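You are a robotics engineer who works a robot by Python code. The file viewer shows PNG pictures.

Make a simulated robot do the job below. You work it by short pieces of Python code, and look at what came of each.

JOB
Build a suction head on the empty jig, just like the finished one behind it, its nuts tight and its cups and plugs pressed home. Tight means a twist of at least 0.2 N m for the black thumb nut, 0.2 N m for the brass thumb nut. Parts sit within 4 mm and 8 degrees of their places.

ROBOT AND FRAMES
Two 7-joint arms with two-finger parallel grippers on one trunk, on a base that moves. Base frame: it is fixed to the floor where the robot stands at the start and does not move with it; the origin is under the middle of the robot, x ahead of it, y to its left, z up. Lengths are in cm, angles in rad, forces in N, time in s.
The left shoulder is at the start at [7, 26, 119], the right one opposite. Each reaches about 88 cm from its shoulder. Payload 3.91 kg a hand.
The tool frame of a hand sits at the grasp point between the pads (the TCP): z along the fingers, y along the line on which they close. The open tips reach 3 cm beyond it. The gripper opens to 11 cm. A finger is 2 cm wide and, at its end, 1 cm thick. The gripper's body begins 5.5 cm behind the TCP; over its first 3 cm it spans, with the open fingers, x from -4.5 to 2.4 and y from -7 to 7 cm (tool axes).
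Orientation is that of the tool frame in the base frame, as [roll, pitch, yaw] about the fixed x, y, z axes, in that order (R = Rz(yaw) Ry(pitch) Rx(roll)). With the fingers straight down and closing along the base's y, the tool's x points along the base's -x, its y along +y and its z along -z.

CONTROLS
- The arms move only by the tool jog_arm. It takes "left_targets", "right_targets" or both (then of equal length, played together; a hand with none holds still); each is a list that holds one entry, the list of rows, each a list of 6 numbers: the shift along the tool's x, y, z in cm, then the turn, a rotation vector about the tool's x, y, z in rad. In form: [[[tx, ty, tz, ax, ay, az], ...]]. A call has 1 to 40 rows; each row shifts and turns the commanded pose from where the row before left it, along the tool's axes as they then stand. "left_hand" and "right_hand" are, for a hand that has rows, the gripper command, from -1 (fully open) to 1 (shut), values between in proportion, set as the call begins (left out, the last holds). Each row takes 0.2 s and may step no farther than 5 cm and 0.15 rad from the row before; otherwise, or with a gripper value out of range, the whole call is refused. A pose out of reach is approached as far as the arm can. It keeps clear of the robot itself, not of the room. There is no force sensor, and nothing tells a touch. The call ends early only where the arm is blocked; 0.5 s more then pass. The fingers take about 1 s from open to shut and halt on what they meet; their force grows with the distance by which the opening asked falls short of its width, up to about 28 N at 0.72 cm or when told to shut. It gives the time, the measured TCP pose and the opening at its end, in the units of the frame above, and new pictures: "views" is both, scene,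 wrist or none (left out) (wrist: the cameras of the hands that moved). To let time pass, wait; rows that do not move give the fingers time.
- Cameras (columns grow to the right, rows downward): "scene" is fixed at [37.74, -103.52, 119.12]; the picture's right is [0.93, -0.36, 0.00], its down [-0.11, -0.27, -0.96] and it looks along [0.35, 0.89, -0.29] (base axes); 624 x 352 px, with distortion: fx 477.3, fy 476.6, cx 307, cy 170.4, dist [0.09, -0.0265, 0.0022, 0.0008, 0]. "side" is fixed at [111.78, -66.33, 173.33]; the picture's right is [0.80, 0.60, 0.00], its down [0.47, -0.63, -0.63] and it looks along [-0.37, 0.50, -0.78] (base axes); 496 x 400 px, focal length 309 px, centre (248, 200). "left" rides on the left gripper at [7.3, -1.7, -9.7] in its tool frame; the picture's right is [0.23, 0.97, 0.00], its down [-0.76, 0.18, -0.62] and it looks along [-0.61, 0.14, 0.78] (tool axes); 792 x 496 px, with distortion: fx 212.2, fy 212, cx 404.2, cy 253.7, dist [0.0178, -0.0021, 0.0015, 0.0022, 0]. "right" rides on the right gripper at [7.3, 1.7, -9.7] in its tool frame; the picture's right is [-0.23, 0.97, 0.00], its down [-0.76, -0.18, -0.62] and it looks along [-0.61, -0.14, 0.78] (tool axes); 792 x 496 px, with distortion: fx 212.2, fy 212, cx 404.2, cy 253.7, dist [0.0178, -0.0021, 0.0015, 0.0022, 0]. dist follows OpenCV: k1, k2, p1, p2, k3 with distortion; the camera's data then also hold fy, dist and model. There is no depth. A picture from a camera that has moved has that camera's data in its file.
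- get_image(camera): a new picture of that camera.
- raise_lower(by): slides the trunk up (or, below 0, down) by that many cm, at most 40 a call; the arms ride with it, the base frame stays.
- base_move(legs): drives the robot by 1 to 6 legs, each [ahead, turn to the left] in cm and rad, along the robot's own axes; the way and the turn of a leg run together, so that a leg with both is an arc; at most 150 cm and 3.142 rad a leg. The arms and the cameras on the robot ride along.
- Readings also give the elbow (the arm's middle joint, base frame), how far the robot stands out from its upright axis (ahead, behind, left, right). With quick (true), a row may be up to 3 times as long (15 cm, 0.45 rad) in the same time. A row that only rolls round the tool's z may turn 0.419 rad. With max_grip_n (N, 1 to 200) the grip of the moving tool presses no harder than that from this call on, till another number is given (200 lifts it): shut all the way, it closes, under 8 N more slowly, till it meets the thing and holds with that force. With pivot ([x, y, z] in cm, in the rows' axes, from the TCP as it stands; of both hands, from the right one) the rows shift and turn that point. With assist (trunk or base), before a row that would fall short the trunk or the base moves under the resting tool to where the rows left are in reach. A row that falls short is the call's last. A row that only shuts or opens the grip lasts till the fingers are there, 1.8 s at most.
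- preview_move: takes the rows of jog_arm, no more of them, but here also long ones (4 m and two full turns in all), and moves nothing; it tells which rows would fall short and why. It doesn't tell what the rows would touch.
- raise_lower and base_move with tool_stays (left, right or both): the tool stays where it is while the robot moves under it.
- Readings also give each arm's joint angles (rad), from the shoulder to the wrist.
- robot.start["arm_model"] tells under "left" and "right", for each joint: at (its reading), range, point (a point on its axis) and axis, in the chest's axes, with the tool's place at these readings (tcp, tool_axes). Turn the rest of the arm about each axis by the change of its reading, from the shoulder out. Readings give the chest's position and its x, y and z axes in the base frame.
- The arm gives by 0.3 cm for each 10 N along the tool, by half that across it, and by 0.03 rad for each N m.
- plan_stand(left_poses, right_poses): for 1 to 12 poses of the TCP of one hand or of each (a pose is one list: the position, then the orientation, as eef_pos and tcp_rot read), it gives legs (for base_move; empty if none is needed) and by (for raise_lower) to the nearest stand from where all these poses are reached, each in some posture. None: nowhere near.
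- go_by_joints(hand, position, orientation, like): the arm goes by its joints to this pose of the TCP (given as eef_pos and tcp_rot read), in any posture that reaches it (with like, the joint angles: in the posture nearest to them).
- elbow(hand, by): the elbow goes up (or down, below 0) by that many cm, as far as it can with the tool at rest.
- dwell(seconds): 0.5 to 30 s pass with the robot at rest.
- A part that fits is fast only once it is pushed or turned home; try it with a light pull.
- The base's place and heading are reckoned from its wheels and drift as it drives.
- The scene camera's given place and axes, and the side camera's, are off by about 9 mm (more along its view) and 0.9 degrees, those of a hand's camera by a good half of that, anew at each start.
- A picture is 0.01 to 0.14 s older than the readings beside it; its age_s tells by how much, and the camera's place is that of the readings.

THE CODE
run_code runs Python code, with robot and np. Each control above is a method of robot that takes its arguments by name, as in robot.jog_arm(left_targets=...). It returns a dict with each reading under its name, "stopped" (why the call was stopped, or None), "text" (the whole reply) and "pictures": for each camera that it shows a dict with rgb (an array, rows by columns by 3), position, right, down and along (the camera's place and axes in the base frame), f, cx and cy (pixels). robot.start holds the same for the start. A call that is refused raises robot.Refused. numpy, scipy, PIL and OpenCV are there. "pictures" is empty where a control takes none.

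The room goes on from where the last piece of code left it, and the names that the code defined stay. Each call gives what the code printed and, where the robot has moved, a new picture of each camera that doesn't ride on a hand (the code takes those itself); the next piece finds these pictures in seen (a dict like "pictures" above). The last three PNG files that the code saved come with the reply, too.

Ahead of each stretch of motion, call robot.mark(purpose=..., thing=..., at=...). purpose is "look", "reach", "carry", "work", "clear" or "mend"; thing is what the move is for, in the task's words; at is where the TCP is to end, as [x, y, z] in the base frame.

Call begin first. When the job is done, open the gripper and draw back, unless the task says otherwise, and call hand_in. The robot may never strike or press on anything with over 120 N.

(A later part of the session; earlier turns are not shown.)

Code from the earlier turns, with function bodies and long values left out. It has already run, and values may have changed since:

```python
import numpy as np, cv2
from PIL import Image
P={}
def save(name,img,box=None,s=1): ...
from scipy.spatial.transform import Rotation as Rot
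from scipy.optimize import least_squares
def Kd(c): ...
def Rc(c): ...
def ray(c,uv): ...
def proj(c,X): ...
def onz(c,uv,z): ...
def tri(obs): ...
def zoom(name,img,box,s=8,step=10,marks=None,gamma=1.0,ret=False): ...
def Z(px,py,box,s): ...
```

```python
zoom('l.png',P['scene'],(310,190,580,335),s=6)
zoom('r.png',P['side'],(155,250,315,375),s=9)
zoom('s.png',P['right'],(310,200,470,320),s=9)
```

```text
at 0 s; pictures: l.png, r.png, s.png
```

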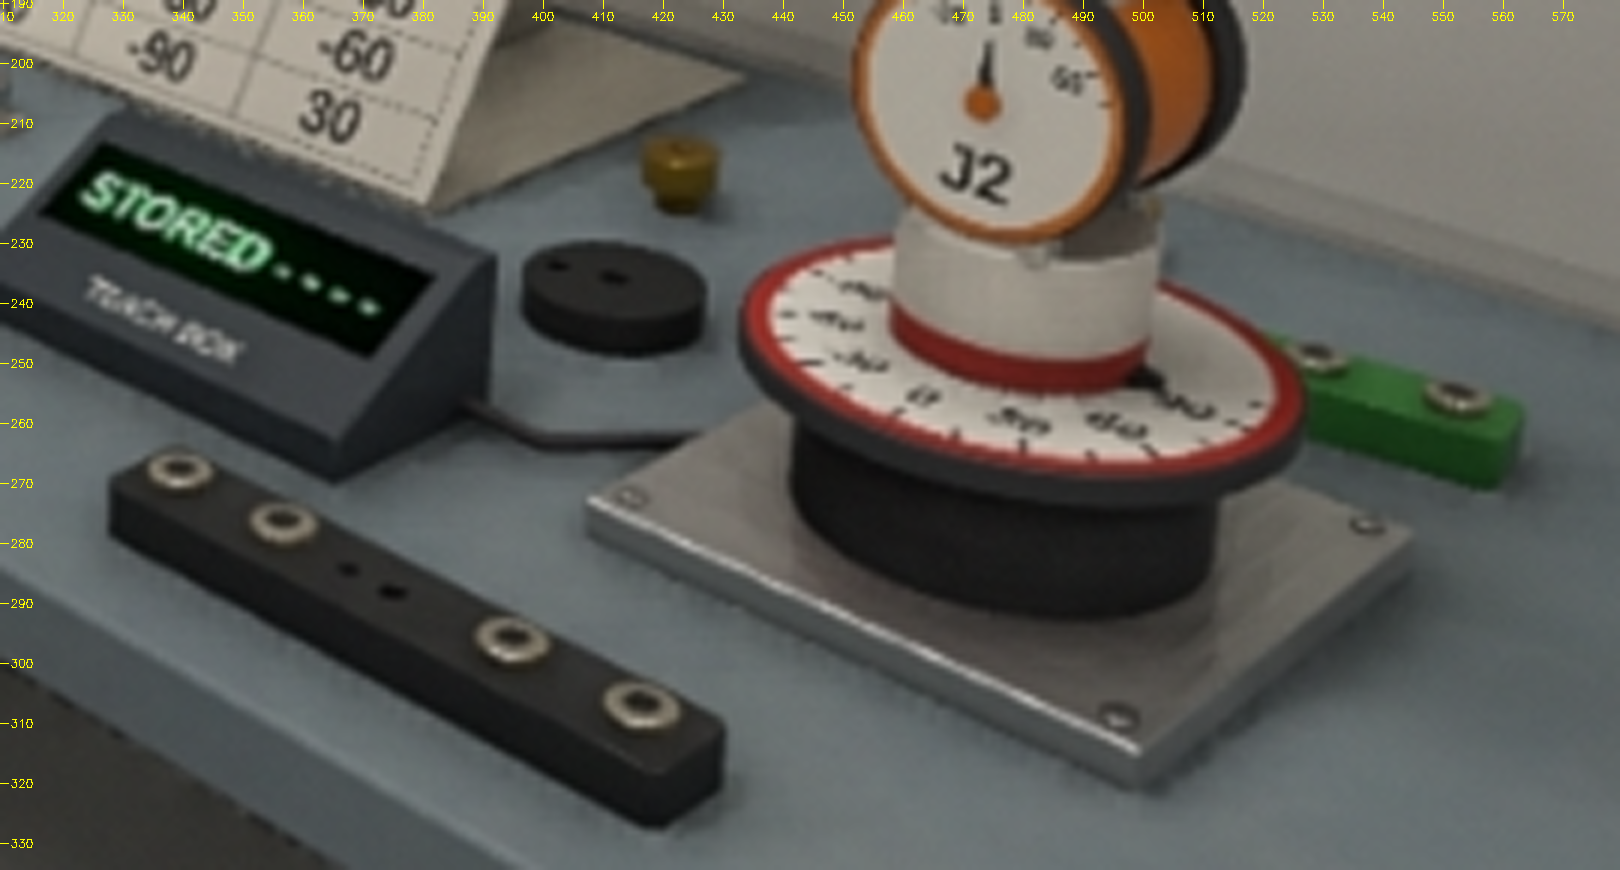

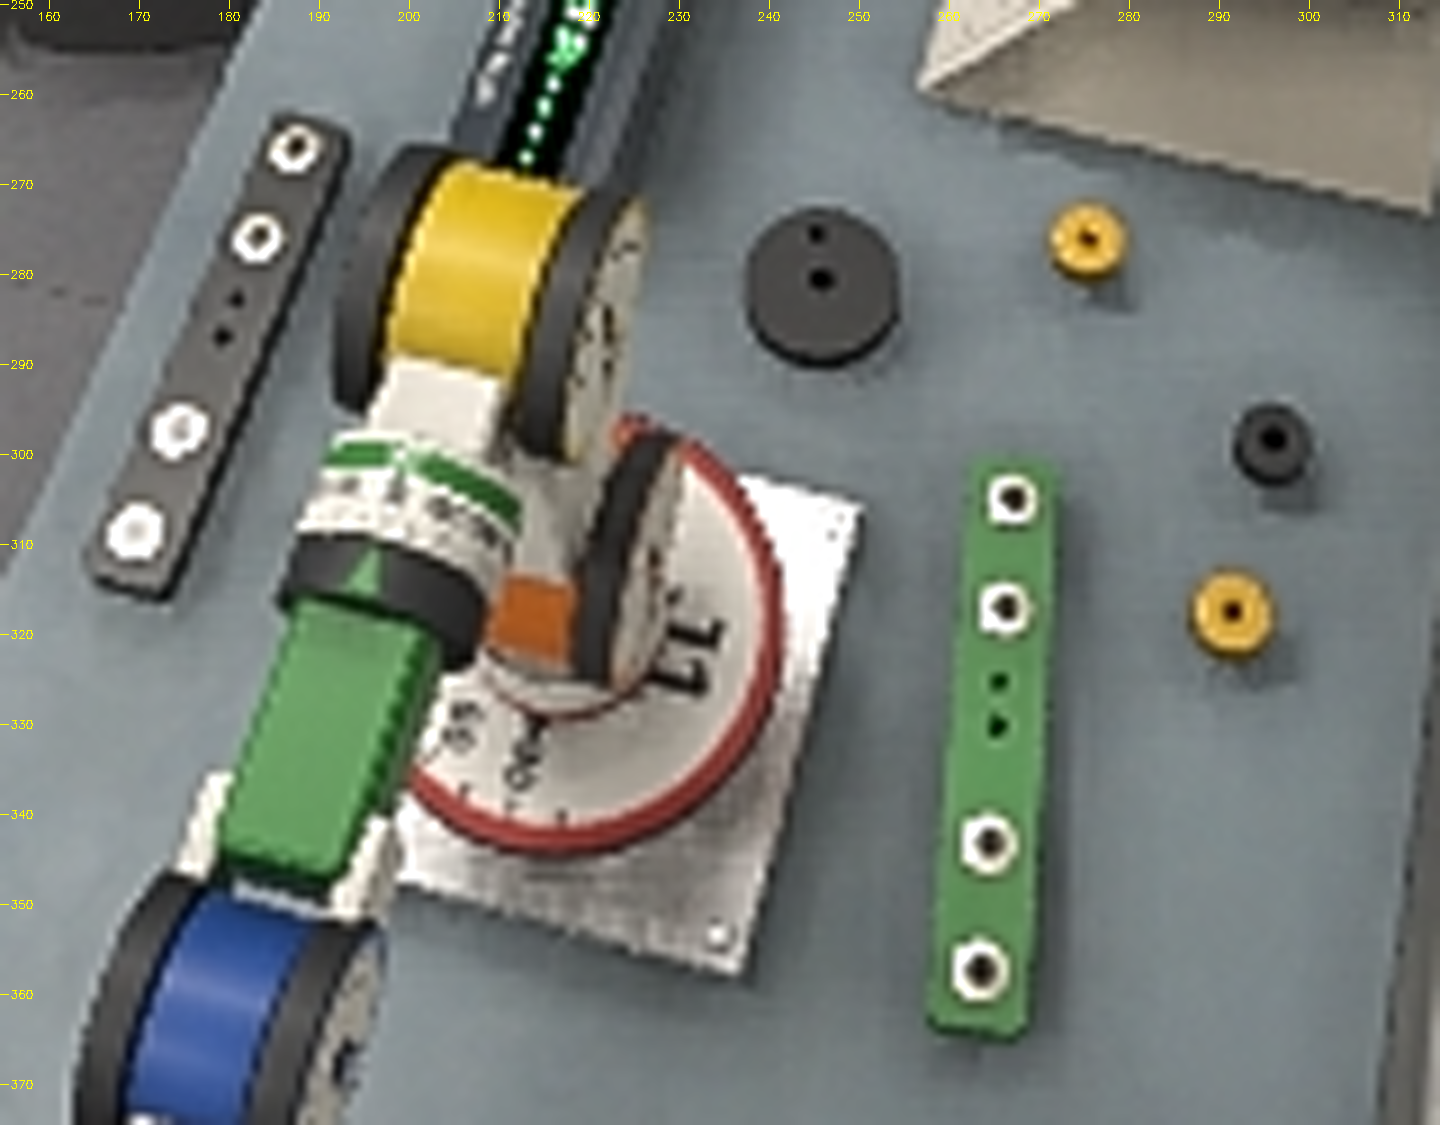

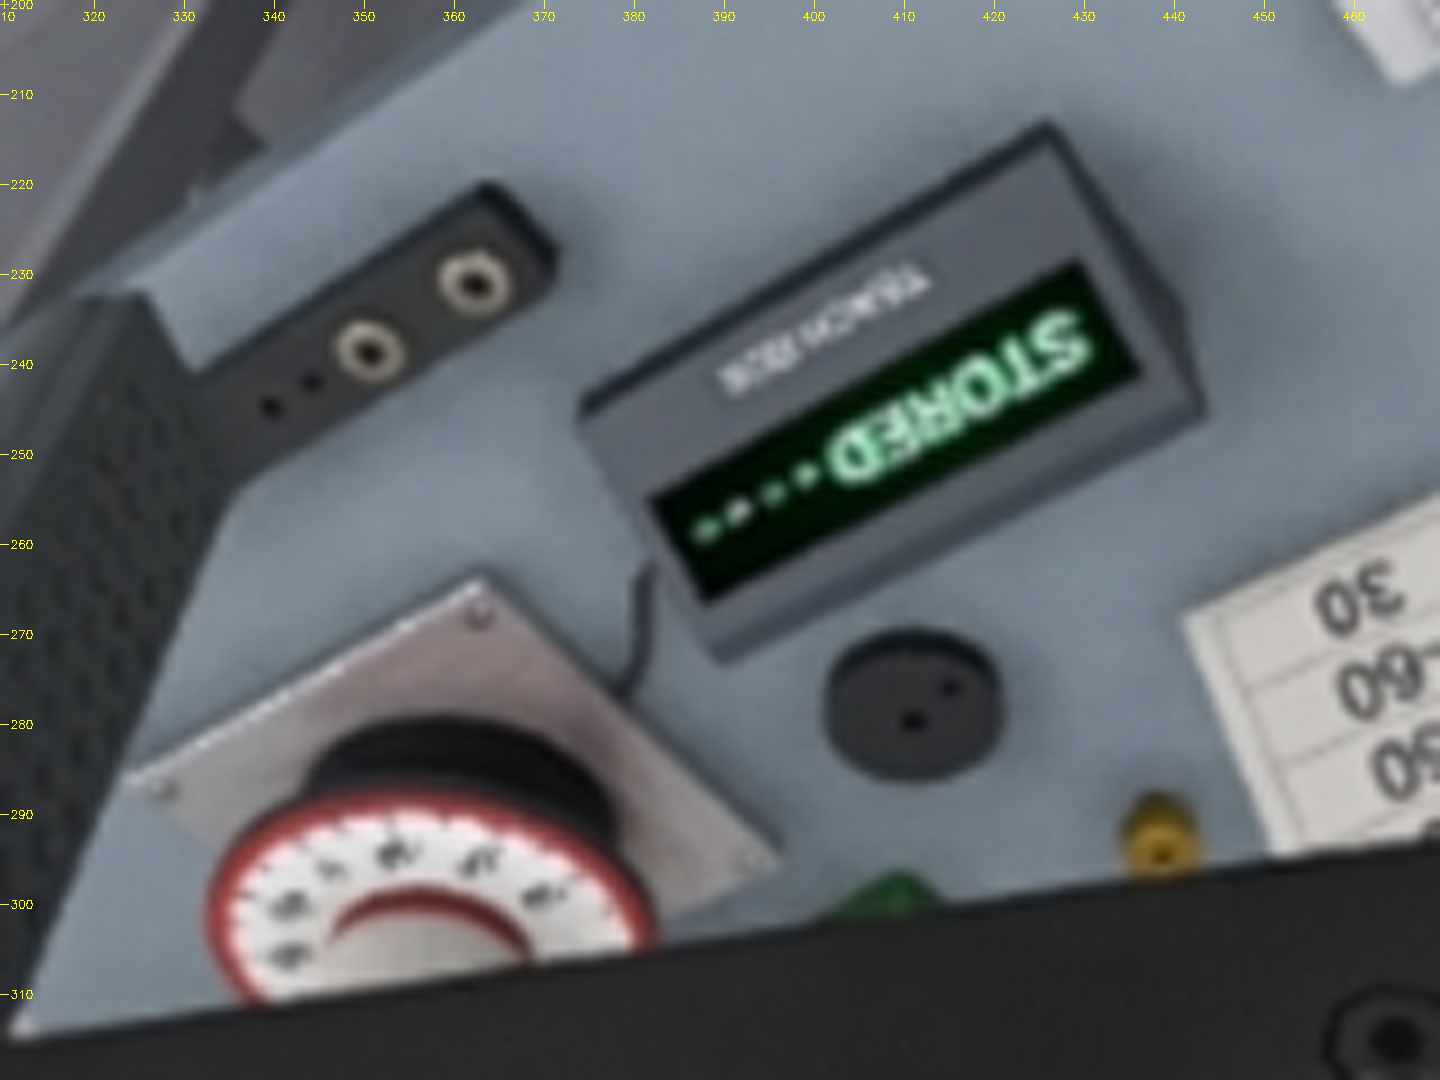

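```python
L1=lambda x,y:Z(x,y,(350,50),7); L2=lambda x,y:Z(x,y,(110,60),6); L3=lambda x,y:Z(x,y,(350,170),8); L0=lambda x,y:Z(x,y,(0,0),2)
R1=lambda x,y:Z(x,y,(440,100),6); R2=lambda x,y:Z(x,y,(680,0),5); R3=lambda x,y:Z(x,y,(310,200),9)
S1=lambda x,y:Z(x,y,(140,90),8); S2=lambda x,y:Z(x,y,(310,190),6)
D1=lambda x,y:Z(x,y,(210,100),10); D2=lambda x,y:Z(x,y,(155,250),9)
O0={
'bm_c':dict(left=L2(495,281),right=R1(428,419),scene=S1(881,932),side=D1(220,979)),
'bm_p':dict(left=L2(552,265),right=R1(486,379),scene=S1(838,916),side=D1(225,945)),
'bm_sL':dict(left=L2(631,238),right=R1(591,319),scene=S1(773,882),side=D1(243,884)),
'bm_sR':dict(left=L2(337,323),right=R1(290,514),scene=S1(998,967),side=D1(192,1064)),
'red1':dict(left=L2(1200,465),right=R1(1194,256),scene=S1(711,675),side=D1(490,666)),
'red2':dict(left=L2(1060,487),right=R1(1008,349),scene=S1(790,707),side=D1(466,737)),
'or1':dict(left=L2(874,530),right=R1(893,465),scene=S1(872,662),side=D1(441,770)),
'or2':dict(left=L2(731,552),right=R1(728,547),scene=S1(962,697),side=D1(416,847)),
'bl1':dict(left=L2(1238,662),right=R1(1274,425),scene=S1(833,572),side=D1(602,646)),
'bl2':dict(left=L2(1101,680),right=R1(1086,510),scene=S1(911,600),side=D1(580,717)),
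'bl3':dict(left=L2(967,698),right=R1(915,589),scene=S1(996,630),side=D1(557,792)),
'bl4':dict(left=L2(835,716),right=R1(756,662),scene=S1(1086,661),side=D1(533,870)),
'white':dict(left=L2(736,718),right=R1(586,704),scene=S1(1180,755),side=D1(505,979)),
'brassf':dict(left=L2(629,559),right=R1(551,601),scene=S1(1053,782)),
'greynut':dict(left=L2(528,689),scene=S1(1326,896),side=D1(426,1163)),
'js1':dict(left=L1(142,248),right=R2(256,251),scene=S1(373,692),side=D1(434,503)),
'js2':dict(left=L1(209,609),right=R2(209,514),scene=S1(563,652),side=D1(589,526)),
'jp1':dict(left=L1(437,352),scene=S1(341,525),side=D1(524,354)),
'jp2':dict(left=L1(378,523),scene=S1(437,520)),
'fl_stud':dict(left=L1(1312,355),scene=S1(167,379),side=D1(666,112)),
'fl_pin':dict(left=L1(1235,455),scene=S1(217,436),side=D1(695,163)),
'ss1':dict(left=L3(457,302),right=R2(251,847)),
's_red1':dict(left=L3(1098,296),scene=S1(561,212),side=D1(919,132)),
's_bl1':dict(left=L3(231,464),scene=S1(842,217),side=D1(863,345)),
's_or1':dict(left=L3(266,610),scene=S1(923,207),side=D1(955,357)),
's_nut1':dict(left=L3(307,668),scene=S1(1007,266),right=R2(452,1131)),
's_red2':dict(left=L3(333,790),scene=S1(1081,243),right=R2(432,1207)),
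's_bl2':dict(left=L3(354,950),side=D1(1226,402),right=R2(500,1322)),
's_white':dict(left=L3(870,584),side=D1(1068,236),scene=S1(787,232)),
's_bnut':dict(left=L3(672,600),side=D1(1054,311)),
'bb1':dict(right=R3(475,284),scene=S2(180,468),side=D2(296,146)),
'bb2':dict(right=R3(370,353),scene=S2(284,520),side=D2(259,236)),
'bb_p':dict(right=R3(313,382),scene=S2(348,569),side=D2(237,299)),
'bb_c':dict(right=R3(271,406),scene=S2(393,592),side=D2(223,336)),
'bb3':dict(scene=S2(513,637),side=D2(180,429)),
'bb4':dict(scene=S2(642,703),side=D2(135,530)),
'sp_c':dict(right=R3(913,721),scene=S2(614,276),side=D2(821,279),left=L0(224,417)),
'sp_p':dict(right=R3(951,688),scene=S2(557,265),side=D2(817,234)),
'bn1':dict(right=R3(1162,854),scene=S2(681,148),side=D2(1088,238)),
'gb3':dict(scene=S2(1318,353),side=D2(990,843),left=L0(172,510)),
'gb4':dict(scene=S2(1458,394),side=D2(981,970),left=L0(152,516)),
'gb1':dict(side=D2(1014,497),left=L0(238,490)),
'gb2':dict(side=D2(1006,606),left=L0(214,497)),
'tb1':dict(scene=S2(630,495),right=R3(479,613)),
'tb2':dict(scene=S2(1118,714),right=R3(163,789)),
'tb3':dict(scene=S2(1367,523),side=D2(717,934)),
}
def adj(c,p):
    d=dict(c); R=Rc(c)@Rot.from_rotvec(p[3:]).as_matrix()
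    d['position']=c['position']+Rc(c)@p[:3]; d['right'],d['down'],d['along']=R.T; return d
cams=['scene','side','left','right']; names=list(O0)
X0=np.array([tri([(P[c],uv) for c,uv in O0[n].items()])[0] for n in names])
def res(x):
    C={c:adj(P[c],x[6*i:6*i+6]) for i,c in enumerate(cams)}
    X=x[24:].reshape(-1,3); r=[]
    for n,Xi in zip(names,X):
        for c,uv in O0[n].items(): r+=list((proj(C[c],Xi)-uv)/0.35)
    for i,c in enumerate(cams):
        k=1 if i<2 else .55
        r+=list(x[6*i:6*i+3]/(.55*k))+list(x[6*i+3:6*i+6]/(.009*k))
    return np.array(r)
s=least_squares(res,np.r_[np.zeros(24),X0.ravel()],loss='soft_l1')
print(s.x[:24].reshape(4,6))
C0={c:adj(P[c],s.x[6*i:6*i+6]) for i,c in enumerate(cams)}
W={n:x for n,x in zip(names,s.x[24:].reshape(-1,3))}
for n in names: print(n,W[n].round(2),{c:np.round(proj(C0[c],W[n])-uv,1).tolist() for c,uv in O0[n].items()})
```

```text
[[ 0.395  0.011  0.858  0.     0.002 -0.006]
 [-0.432  0.329 -0.753  0.003  0.006  0.006]
 [-0.12   0.067  0.157  0.003  0.002 -0.005]
 [ 0.103 -0.337 -0.494 -0.001 -0.    -0.001]]
bm_c [61.88 -9.61 81.35] {'left': [-0.1, 0.1], 'right': [0.1, -0.2], 'scene': [0.2, 0.1], 'side': [-0.2, 0.0]}
bm_p [61.1  -8.01 81.33] {'left': [-0.1, -0.1], 'right': [0.1, 0.0], 'scene': [0.1, 0.1], 'side': [0.3, -0.0]}
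bm_sL [59.87 -5.48 81.72] {'left': [0.1, 0.0], 'right': [-0.2, -0.1], 'scene': [-0.1, -0.5], 'side': [-0.1, 0.1]}
bm_sR [ 63.85 -13.8   81.71] {'left': [0.1, -0.0], 'right': [-0.0, 0.0], 'scene': [-0.0, -0.2], 'side': [-0.2, 0.2]}
red1 [61.49  9.3  82.99] {'left': [-0.1, 0.1], 'right': [0.0, -0.2], 'scene': [0.2, 0.1], 'side': [0.1, -0.0]}
red2 [63.02  5.39 82.96] {'left': [-0.1, 0.0], 'right': [0.1, -0.0], 'scene': [0.1, 0.1], 'side': [0.0, -0.0]}
or1 [64.6   1.45 85.4 ] {'left': [-0.0, -0.1], 'right': [0.0, 0.0], 'scene': [0.1, 0.0], 'side': [0.1, -0.0]}
or2 [66.14 -2.47 85.38] {'left': [0.1, -0.0], 'right': [-0.1, 0.1], 'scene': [-0.2, -0.2], 'side': [0.0, 0.0]}
bl1 [65.81 11.04 85.41] {'left': [0.0, -0.3], 'right': [0.0, 0.3], 'scene': [-0.0, 0.1], 'side': [0.2, -0.3]}
bl2 [67.31  7.11 85.39] {'left': [-0.0, -0.2], 'right': [0.1, 0.2], 'scene': [0.1, 0.2], 'side': [0.1, -0.2]}
bl3 [68.84  3.21 85.37] {'left': [-0.0, -0.0], 'right': [0.1, 0.1], 'scene': [-0.1, 0.3], 'side': [0.0, -0.2]}
bl4 [70.4  -0.73 85.32] {'left': [-0.1, 0.2], 'right': [0.1, 0.0], 'scene': [-0.2, 0.5], 'side': [0.0, 0.0]}
white [71.95 -4.71 83.66] {'left': [0.1, -0.2], 'right': [-0.1, 0.2], 'scene': [-0.1, -0.2], 'side': [0.1, 0.2]}
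brassf [67.66 -6.4  83.84] {'left': [-0.1, 0.0], 'right': [0.1, 0.0], 'scene': [0.0, 0.1]}
greynut [ 73.56 -12.25  81.77] {'left': [0.0, 0.1], 'scene': [0.0, 0.1], 'side': [-0.3, -0.1]}
js1 [52.31 18.08 80.9 ] {'left': [0.1, 0.1], 'right': [-0.1, -0.1], 'scene': [-0.1, -0.2], 'side': [-0.1, -0.3]}
js2 [58.97 20.72 80.95] {'left': [0.1, -0.1], 'right': [-0.1, -0.2], 'scene': [0.4, -0.9], 'side': [0.1, 0.1]}
jp1 [52.44 24.85 84.68] {'left': [-0.0, 0.0], 'scene': [-0.1, -0.1], 'side': [0.1, 0.1]}
jp2 [55.7  24.37 84.68] {'left': [0.1, -0.2], 'scene': [0.6, -0.1]}
fl_stud [48.45 42.04 86.18] {'left': [-0.0, 0.2], 'scene': [-0.4, 0.1], 'side': [-0.5, -0.1]}
fl_pin [50.22 42.71 83.71] {'left': [-0.0, -0.0], 'scene': [0.1, 0.1], 'side': [0.1, -0.2]}
ss1 [71.14 28.74 80.95] {'left': [-0.0, 0.0], 'right': [-0.0, -0.0]}
s_red1 [62.84 39.87 92.01] {'left': [0.0, 0.1], 'scene': [-0.2, -0.1], 'side': [-0.1, 0.4]}
s_bl1 [69.41 23.51 94.27] {'left': [-0.1, 0.2], 'scene': [-0.5, 0.3], 'side': [0.1, -0.0]}
s_or1 [72.78 24.84 94.29] {'left': [0.1, -0.0], 'scene': [0.0, -0.1], 'side': [-0.1, 0.2]}
s_nut1 [76.15 26.21 91.76] {'left': [0.0, 0.1], 'scene': [-0.0, -0.3], 'right': [-0.1, -0.2]}
s_red2 [79.38 27.5  92.02] {'left': [0.0, -0.8], 'scene': [0.2, 0.2], 'right': [0.1, 0.3]}
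s_bl2 [82.67 28.82 94.39] {'left': [0.1, 0.1], 'side': [-0.1, -0.2], 'right': [-0.1, -0.0]}
s_white [71.14 38.65 90.99] {'left': [0.0, -0.0], 'side': [0.0, 0.2], 'scene': [0.0, -0.1]}
s_bnut [72.88 34.38 90.67] {'left': [-0.0, -0.1], 'side': [0.1, -0.1]}
bb1 [ 68.31 -41.06  81.57] {'right': [-0.0, -0.1], 'scene': [-0.0, -0.0], 'side': [0.1, 0.1]}
bb2 [ 69.68 -44.41  81.56] {'right': [-0.1, -0.1], 'scene': [-0.0, -0.1], 'side': [0.1, 0.1]}
bb_p [ 70.47 -46.44  81.11] {'right': [-0.1, -0.1], 'scene': [0.1, -0.0], 'side': [0.1, -0.1]}
bb_c [ 70.98 -47.79  81.12] {'right': [0.1, -0.0], 'scene': [0.0, -0.0], 'side': [-0.1, -0.0]}
bb3 [ 72.33 -51.11  81.52] {'scene': [0.0, 0.0], 'side': [-0.0, -0.0]}
bb4 [ 73.63 -54.51  81.54] {'scene': [-0.1, -0.0], 'side': [0.0, 0.1]}
sp_c [ 86.64 -33.58  80.83] {'right': [0.4, -0.2], 'scene': [-0.2, 0.6], 'side': [0.4, 0.0], 'left': [-0.5, 0.6]}
sp_p [ 85.43 -32.31  80.96] {'right': [-0.1, -0.0], 'scene': [0.1, 0.0], 'side': [0.1, -0.2]}
bn1 [ 93.49 -27.07  81.73] {'right': [-0.0, 0.1], 'scene': [0.0, 0.1], 'side': [-0.0, -0.2]}
gb3 [101.96 -45.81  81.61] {'scene': [0.1, -0.2], 'side': [-0.2, 0.0], 'left': [0.1, -0.1]}
gb4 [103.74 -48.93  81.54] {'scene': [0.1, -0.2], 'side': [-0.3, -0.0], 'left': [0.1, -0.1]}
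gb1 [ 96.58 -36.34  81.62] {'side': [0.0, -0.0], 'left': [-0.0, -0.0]}
gb2 [ 98.36 -39.53  81.73] {'side': [-0.1, 0.0], 'left': [0.0, 0.1]}
tb1 [ 79.57 -45.16  80.78] {'scene': [-0.0, 0.0], 'right': [0.0, 0.1]}
tb2 [ 84.47 -57.51  80.77] {'scene': [-0.1, 0.1], 'right': [0.0, 0.2]}
tb3 [ 96.68 -52.75  80.87] {'scene': [-0.1, -0.0], 'side': [-0.0, 0.2]}
at 0 s; pictures: none, as the robot has not moved
```

```python
d=W['s_bl2']-W['s_bl1']; print(np.arctan2(d[1],d[0]))
d=W['bl1']-W['bl4']; print(np.arctan2(d[1],d[0])-np.pi/2)
d=W['js2']-W['js1']; print(np.arctan2(d[1],d[0]))
TH=0.376
RB=Rot.from_euler('z',TH).as_matrix()
B=lambda X:np.array(X)@RB
iB=lambda U:np.array(U)@RB.T
for n in names: print(n,B(W[n]).round(2))
Lc=C0['left']
print('jig screws',[B(onz(Lc,L1(*p),80.9)).round(2) for p in [(142,248),(552,168),(209,609),(572,550)]])
print('flange',[B(onz(Lc,L1(*p),80.9)).round(2) for p in [(1189,261),(1222,355),(1200,448),(1303,345)]])
print('flange rim',[B(onz(Lc,L1(*p),80.9)).round(2) for p in [(1080,390),(1255,190),(1346,290),(1170,496)]])
print('jig rim',[B(onz(Lc,L1(*p),84.0)).round(2) for p in [(236,400),(360,250),(503,410),(375,572)]])
Dc=C0['side']
print('edge',[B(onz(Dc,p,79.9)).round(1) for p in [(251,95),(211,188),(157,312),(124,387)]])
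print('wall',[B(onz(Dc,p,79.9)).round(1) for p in [(341,105),(334,160),(308,374)]])
print('nuts',[B(onz(Dc,D2(*p),z)).round(2) for p,z in [((1274,438),82.5),((1232,610),81.8)]])
print('gb',[B(onz(Dc,D2(*p),81.2)).round(2) for p in [(999,681),(997,726)]])
print('card top',[ (B(tri(o)[0]).round(1),tri(o)[1]) for o in [[(C0['scene'],(298,72)),(Dc,(329,127.5))],[(C0['scene'],(435,88)),(Dc,(314.5,226))]]])
print('card foot',[B(onz(Dc,p,80)).round(1) for p in [(257,259),(313.5,273)]],B(onz(Lc,L0(678,367),80)))
zoom('l.png',P['scene'],(420,40,624,330),s=4,step=20)
zoom('r.png',P['side'],(0,0,496,400),s=3,step=20)
```

```text
0.38125311520840516
0.37176988158569335
0.37579649595709086
bm_c [ 54.03 -31.66  81.35]
bm_p [ 53.89 -29.88  81.33]
bm_sL [ 53.68 -27.08  81.72]
bm_sR [ 54.32 -36.28  81.71]
red1 [ 60.61 -13.93  82.99]
red2 [ 60.59 -18.12  82.96]
or1 [ 60.62 -22.37  85.4 ]
or2 [ 60.62 -26.58  85.38]
bl1 [ 65.27 -13.9   85.41]
bl2 [ 65.22 -18.1   85.39]
bl3 [ 65.21 -22.3   85.37]
bl4 [ 65.21 -26.53  85.32]
white [ 65.2  -30.8   83.66]
brassf [ 60.58 -30.8   83.84]
greynut [ 63.93 -38.41  81.77]
js1 [55.29 -2.39 80.9 ]
js2 [62.46 -2.39 80.95]
jp1 [57.9   3.86 84.68]
jp2 [60.76  2.21 84.68]
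fl_stud [60.5  21.31 86.18]
fl_pin [62.39 21.29 83.71]
ss1 [76.72  0.61 80.95]
s_red1 [73.09 14.01 92.01]
s_bl1 [73.2  -3.62 94.27]
s_or1 [76.82 -3.62 94.29]
s_nut1 [80.45 -3.59 91.76]
s_red2 [83.93 -3.57 92.02]
s_bl2 [87.48 -3.55 94.39]
s_white [80.36  9.82 90.99]
s_bnut [80.42  5.22 90.67]
bb1 [ 48.46 -63.27  81.57]
bb2 [ 48.5  -66.9   81.56]
bb_p [ 48.49 -69.07  81.11]
bb_c [ 48.47 -70.52  81.12]
bb3 [ 48.51 -74.1   81.52]
bb4 [ 48.47 -77.74  81.54]
sp_c [ 68.26 -63.05  80.83]
sp_p [ 67.6  -61.42  80.96]
bn1 [ 77.02 -59.51  81.73]
gb3 [ 78.01 -80.05  81.61]
gb4 [ 78.53 -83.61  81.54]
gb1 [ 76.49 -69.26  81.62]
gb2 [ 76.97 -72.89  81.73]
tb1 [ 57.43 -71.22  80.78]
tb2 [ 57.45 -84.51  80.77]
tb3 [ 70.55 -84.56  80.87]
jig screws [array([55.28, -2.39, 80.9 ]), array([55.23,  6.79, 80.9 ]), array([62.48, -2.41, 80.9 ]), array([62.49,  6.81, 80.9 ])]
flange [array([58.91, 20.76, 80.9 ]), array([60.79, 21.85, 80.9 ]), array([62.58, 21.73, 80.9 ]), array([60.87, 23.64, 80.9 ])]
flange rim [array([60.99, 18.74, 80.9 ]), array([57.87, 21.93, 80.9 ]), array([59.97, 24.34, 80.9 ]), array([63.48, 21.21, 80.9 ])]
jig rim [array([58.14, -0.58, 84.  ]), array([56.01,  2.49, 84.  ]), array([59.15,  5.19, 84.  ]), array([61.82,  1.98, 84.  ])]
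edge [array([43.5, 40.8, 79.9]), array([ 44.3, -27.9,  79.9]), array([ 44.7, -79.2,  79.9]), array([ 44.7, -99.4,  79.9])]
wall [array([91.1, 43.7, 79.9]), array([91. ,  1.1, 79.9]), array([ 91. , -84.2,  79.9])]
nuts [array([ 84.53, -65.43,  82.5 ]), array([ 84.15, -71.17,  81.8 ])]
gb [array([ 77.28, -75.09,  81.2 ]), array([ 77.52, -76.46,  81.2 ])]
card top [(array([ 84.7, -12.6, 106.4]), [array([-0.2, -0.2]), array([0.1, 0.2])]), (array([ 84.8, -54.8, 106.1]), [array([-0.1, -0. ]), array([0. , 0.1])])]
card foot [array([ 69.7, -54.3,  80. ]), array([ 88.9, -54.6,  80. ])] [ 69.83  -12.698  80.   ]
at 0 s; pictures: l.png, r.png
```

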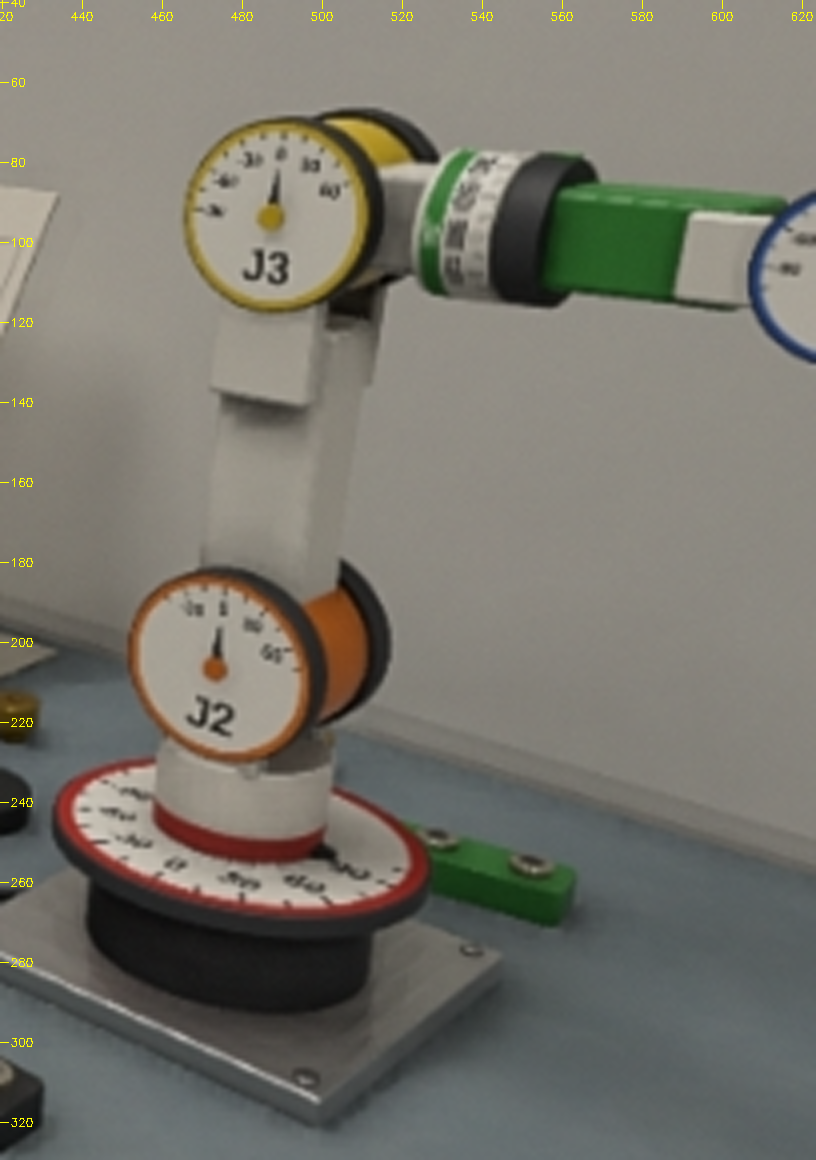

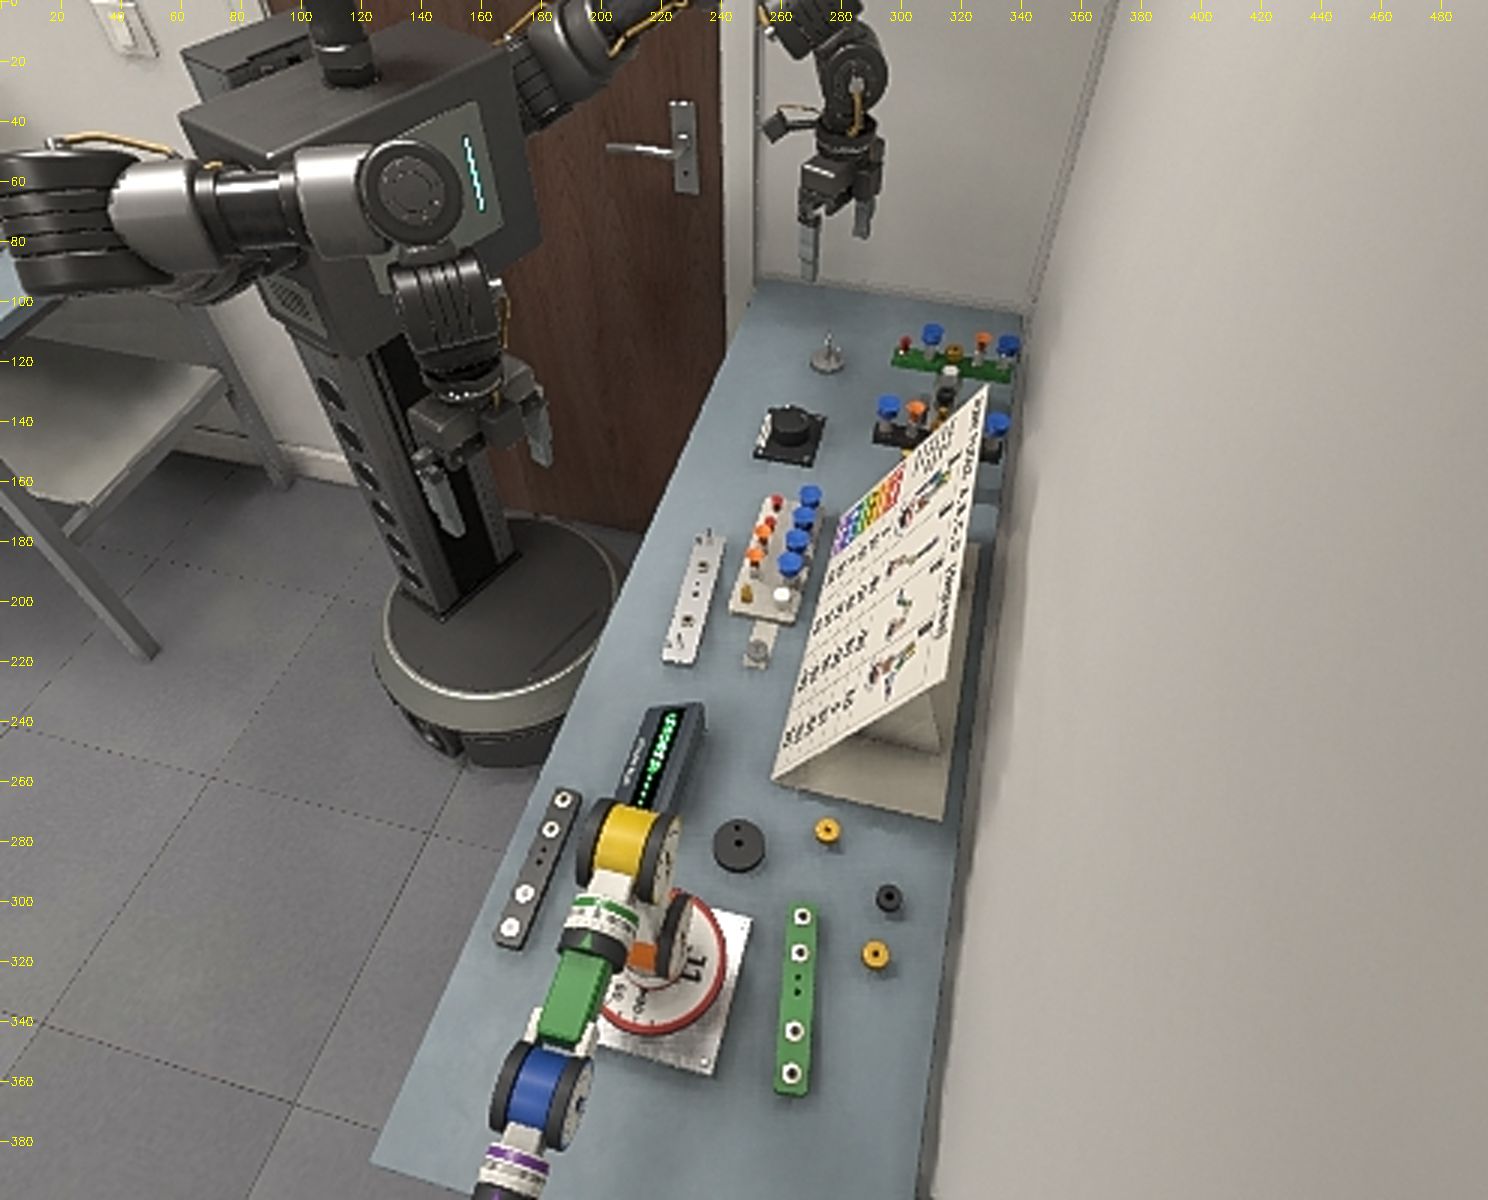

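```python
AM=robot.start['arm_model']
def fk(hand,q,full=False):
    m=AM[hand]; R=np.eye(3); t=np.zeros(3); pts=[];axs=[]
    for i in range(7):
        p=np.array(m['point'][i]);a=np.array(m['axis'][i]);a=a/np.linalg.norm(a)
        pts.append(R@p+t);axs.append(R@a)
        Ri=Rot.from_rotvec(a*(q[i]-m['at'][i])).as_matrix()
        t=R@(p-Ri@p)+t; R=R@Ri
    tcp=R@np.array(m['tcp'])+t; Rt=R@np.array(m['tool_axes']).T
    return (tcp,Rt,np.array(pts),np.array(axs)) if full else (tcp,Rt)
for h in ['left','right']:
    print(fk(h,np.zeros(7),True))
for q4 in [0.035,0.2,0.4,0.6,1,1.5]:
    o=fk('left',[0,0,0,q4,0,0,0],True);print(q4,np.linalg.norm(o[2][5]-o[2][1]))
Sc=C0['scene'];Rcam=C0['right']
print('J3 dial',B(onz(Dc,D2(600,330),111)),[B(Sc['position']+ray(Sc,p)*((60.2-B(Sc['position'])[0])/B(ray(Sc,p))[0])).round(1) for p in [(487,94),(487,69),(473,206.5),(610,108),(466,94)]])
print('legs',[B(onz(Rcam,L0(*p),0)).round(0) for p in [(305,322),(225,440),(695,360)]],[B(onz(Dc,p,0)).round(0) for p in [(50,218),(95,162),(215,177),(100,152)]])
print('scene cam',B(Sc['position']))
zoom('l.png',P['scene'],(160,0,280,110),s=9)
zoom('r.png',P['side'],(100,20,200,190),s=8)
zoom('s.png',P['side'],(220,0,350,130),s=9)
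```

```text
(array([  7.012,  26.025, -87.781]), array([[-1.,  0.,  0.],
       [ 0.,  1., -0.],
       [-0., -0., -1.]]), array([[  6.98 ,  18.78 ,   0.01 ],
       [  6.98 ,  26.02 ,   0.01 ],
       [  6.982,  26.023, -11.34 ],
       [ 10.097,  26.028, -37.828],
       [  7.011,  26.024, -61.027],
       [  7.007,  26.026, -68.781],
       [  7.008,  26.025, -74.281]]), array([[ 0., -1.,  0.],
       [ 1.,  0.,  0.],
       [-0.,  0.,  1.],
       [ 0., -1., -0.],
       [ 1.,  0.,  0.],
       [ 0., -1.,  0.],
       [-0.,  0.,  1.]]))
(array([  7.009, -26.013, -87.788]), array([[-1., -0.,  0.],
       [-0.,  1.,  0.],
       [-0.,  0., -1.]]), array([[  6.98 , -18.78 ,   0.01 ],
       [  6.98 , -26.01 ,   0.01 ],
       [  6.979, -26.016, -11.344],
       [ 10.092, -26.016, -37.824],
       [  6.998, -26.02 , -61.028],
       [  7.   , -26.015, -68.788],
       [  7.002, -26.015, -74.288]]), array([[ 0., -1.,  0.],
       [-1.,  0., -0.],
       [ 0.,  0., -1.],
       [ 0., -1., -0.],
       [-1., -0., -0.],
       [ 0., -1., -0.],
       [ 0.,  0., -1.]]))
0.035 68.88866038156714
0.2 69.06971724461276
0.4 68.66562774697644
0.6 67.58239985889969
1 63.430122890379145
1.5 54.76432334504023
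J3 dial [ 67.06 -78.78 111.  ] [array([ 60.2, -78.4, 109.7]), array([ 60.2, -77.9, 113. ]), array([ 60.2, -78.3,  93.4]), array([ 60.2, -92.7, 109.6]), array([ 60.2, -75.4, 109.4])]
legs [array([ -18., -172.,    0.]), array([ -17., -235.,    0.]), array([ 49., -92.,   0.])] [array([-84., -18.,   0.]), array([-85.,  39.,   0.]), array([14., 48.,  0.]), array([-87.,  51.,   0.])]
scene cam [  -2.065 -109.816  118.856]
at 0 s; pictures: l.png, r.png, s.png
```

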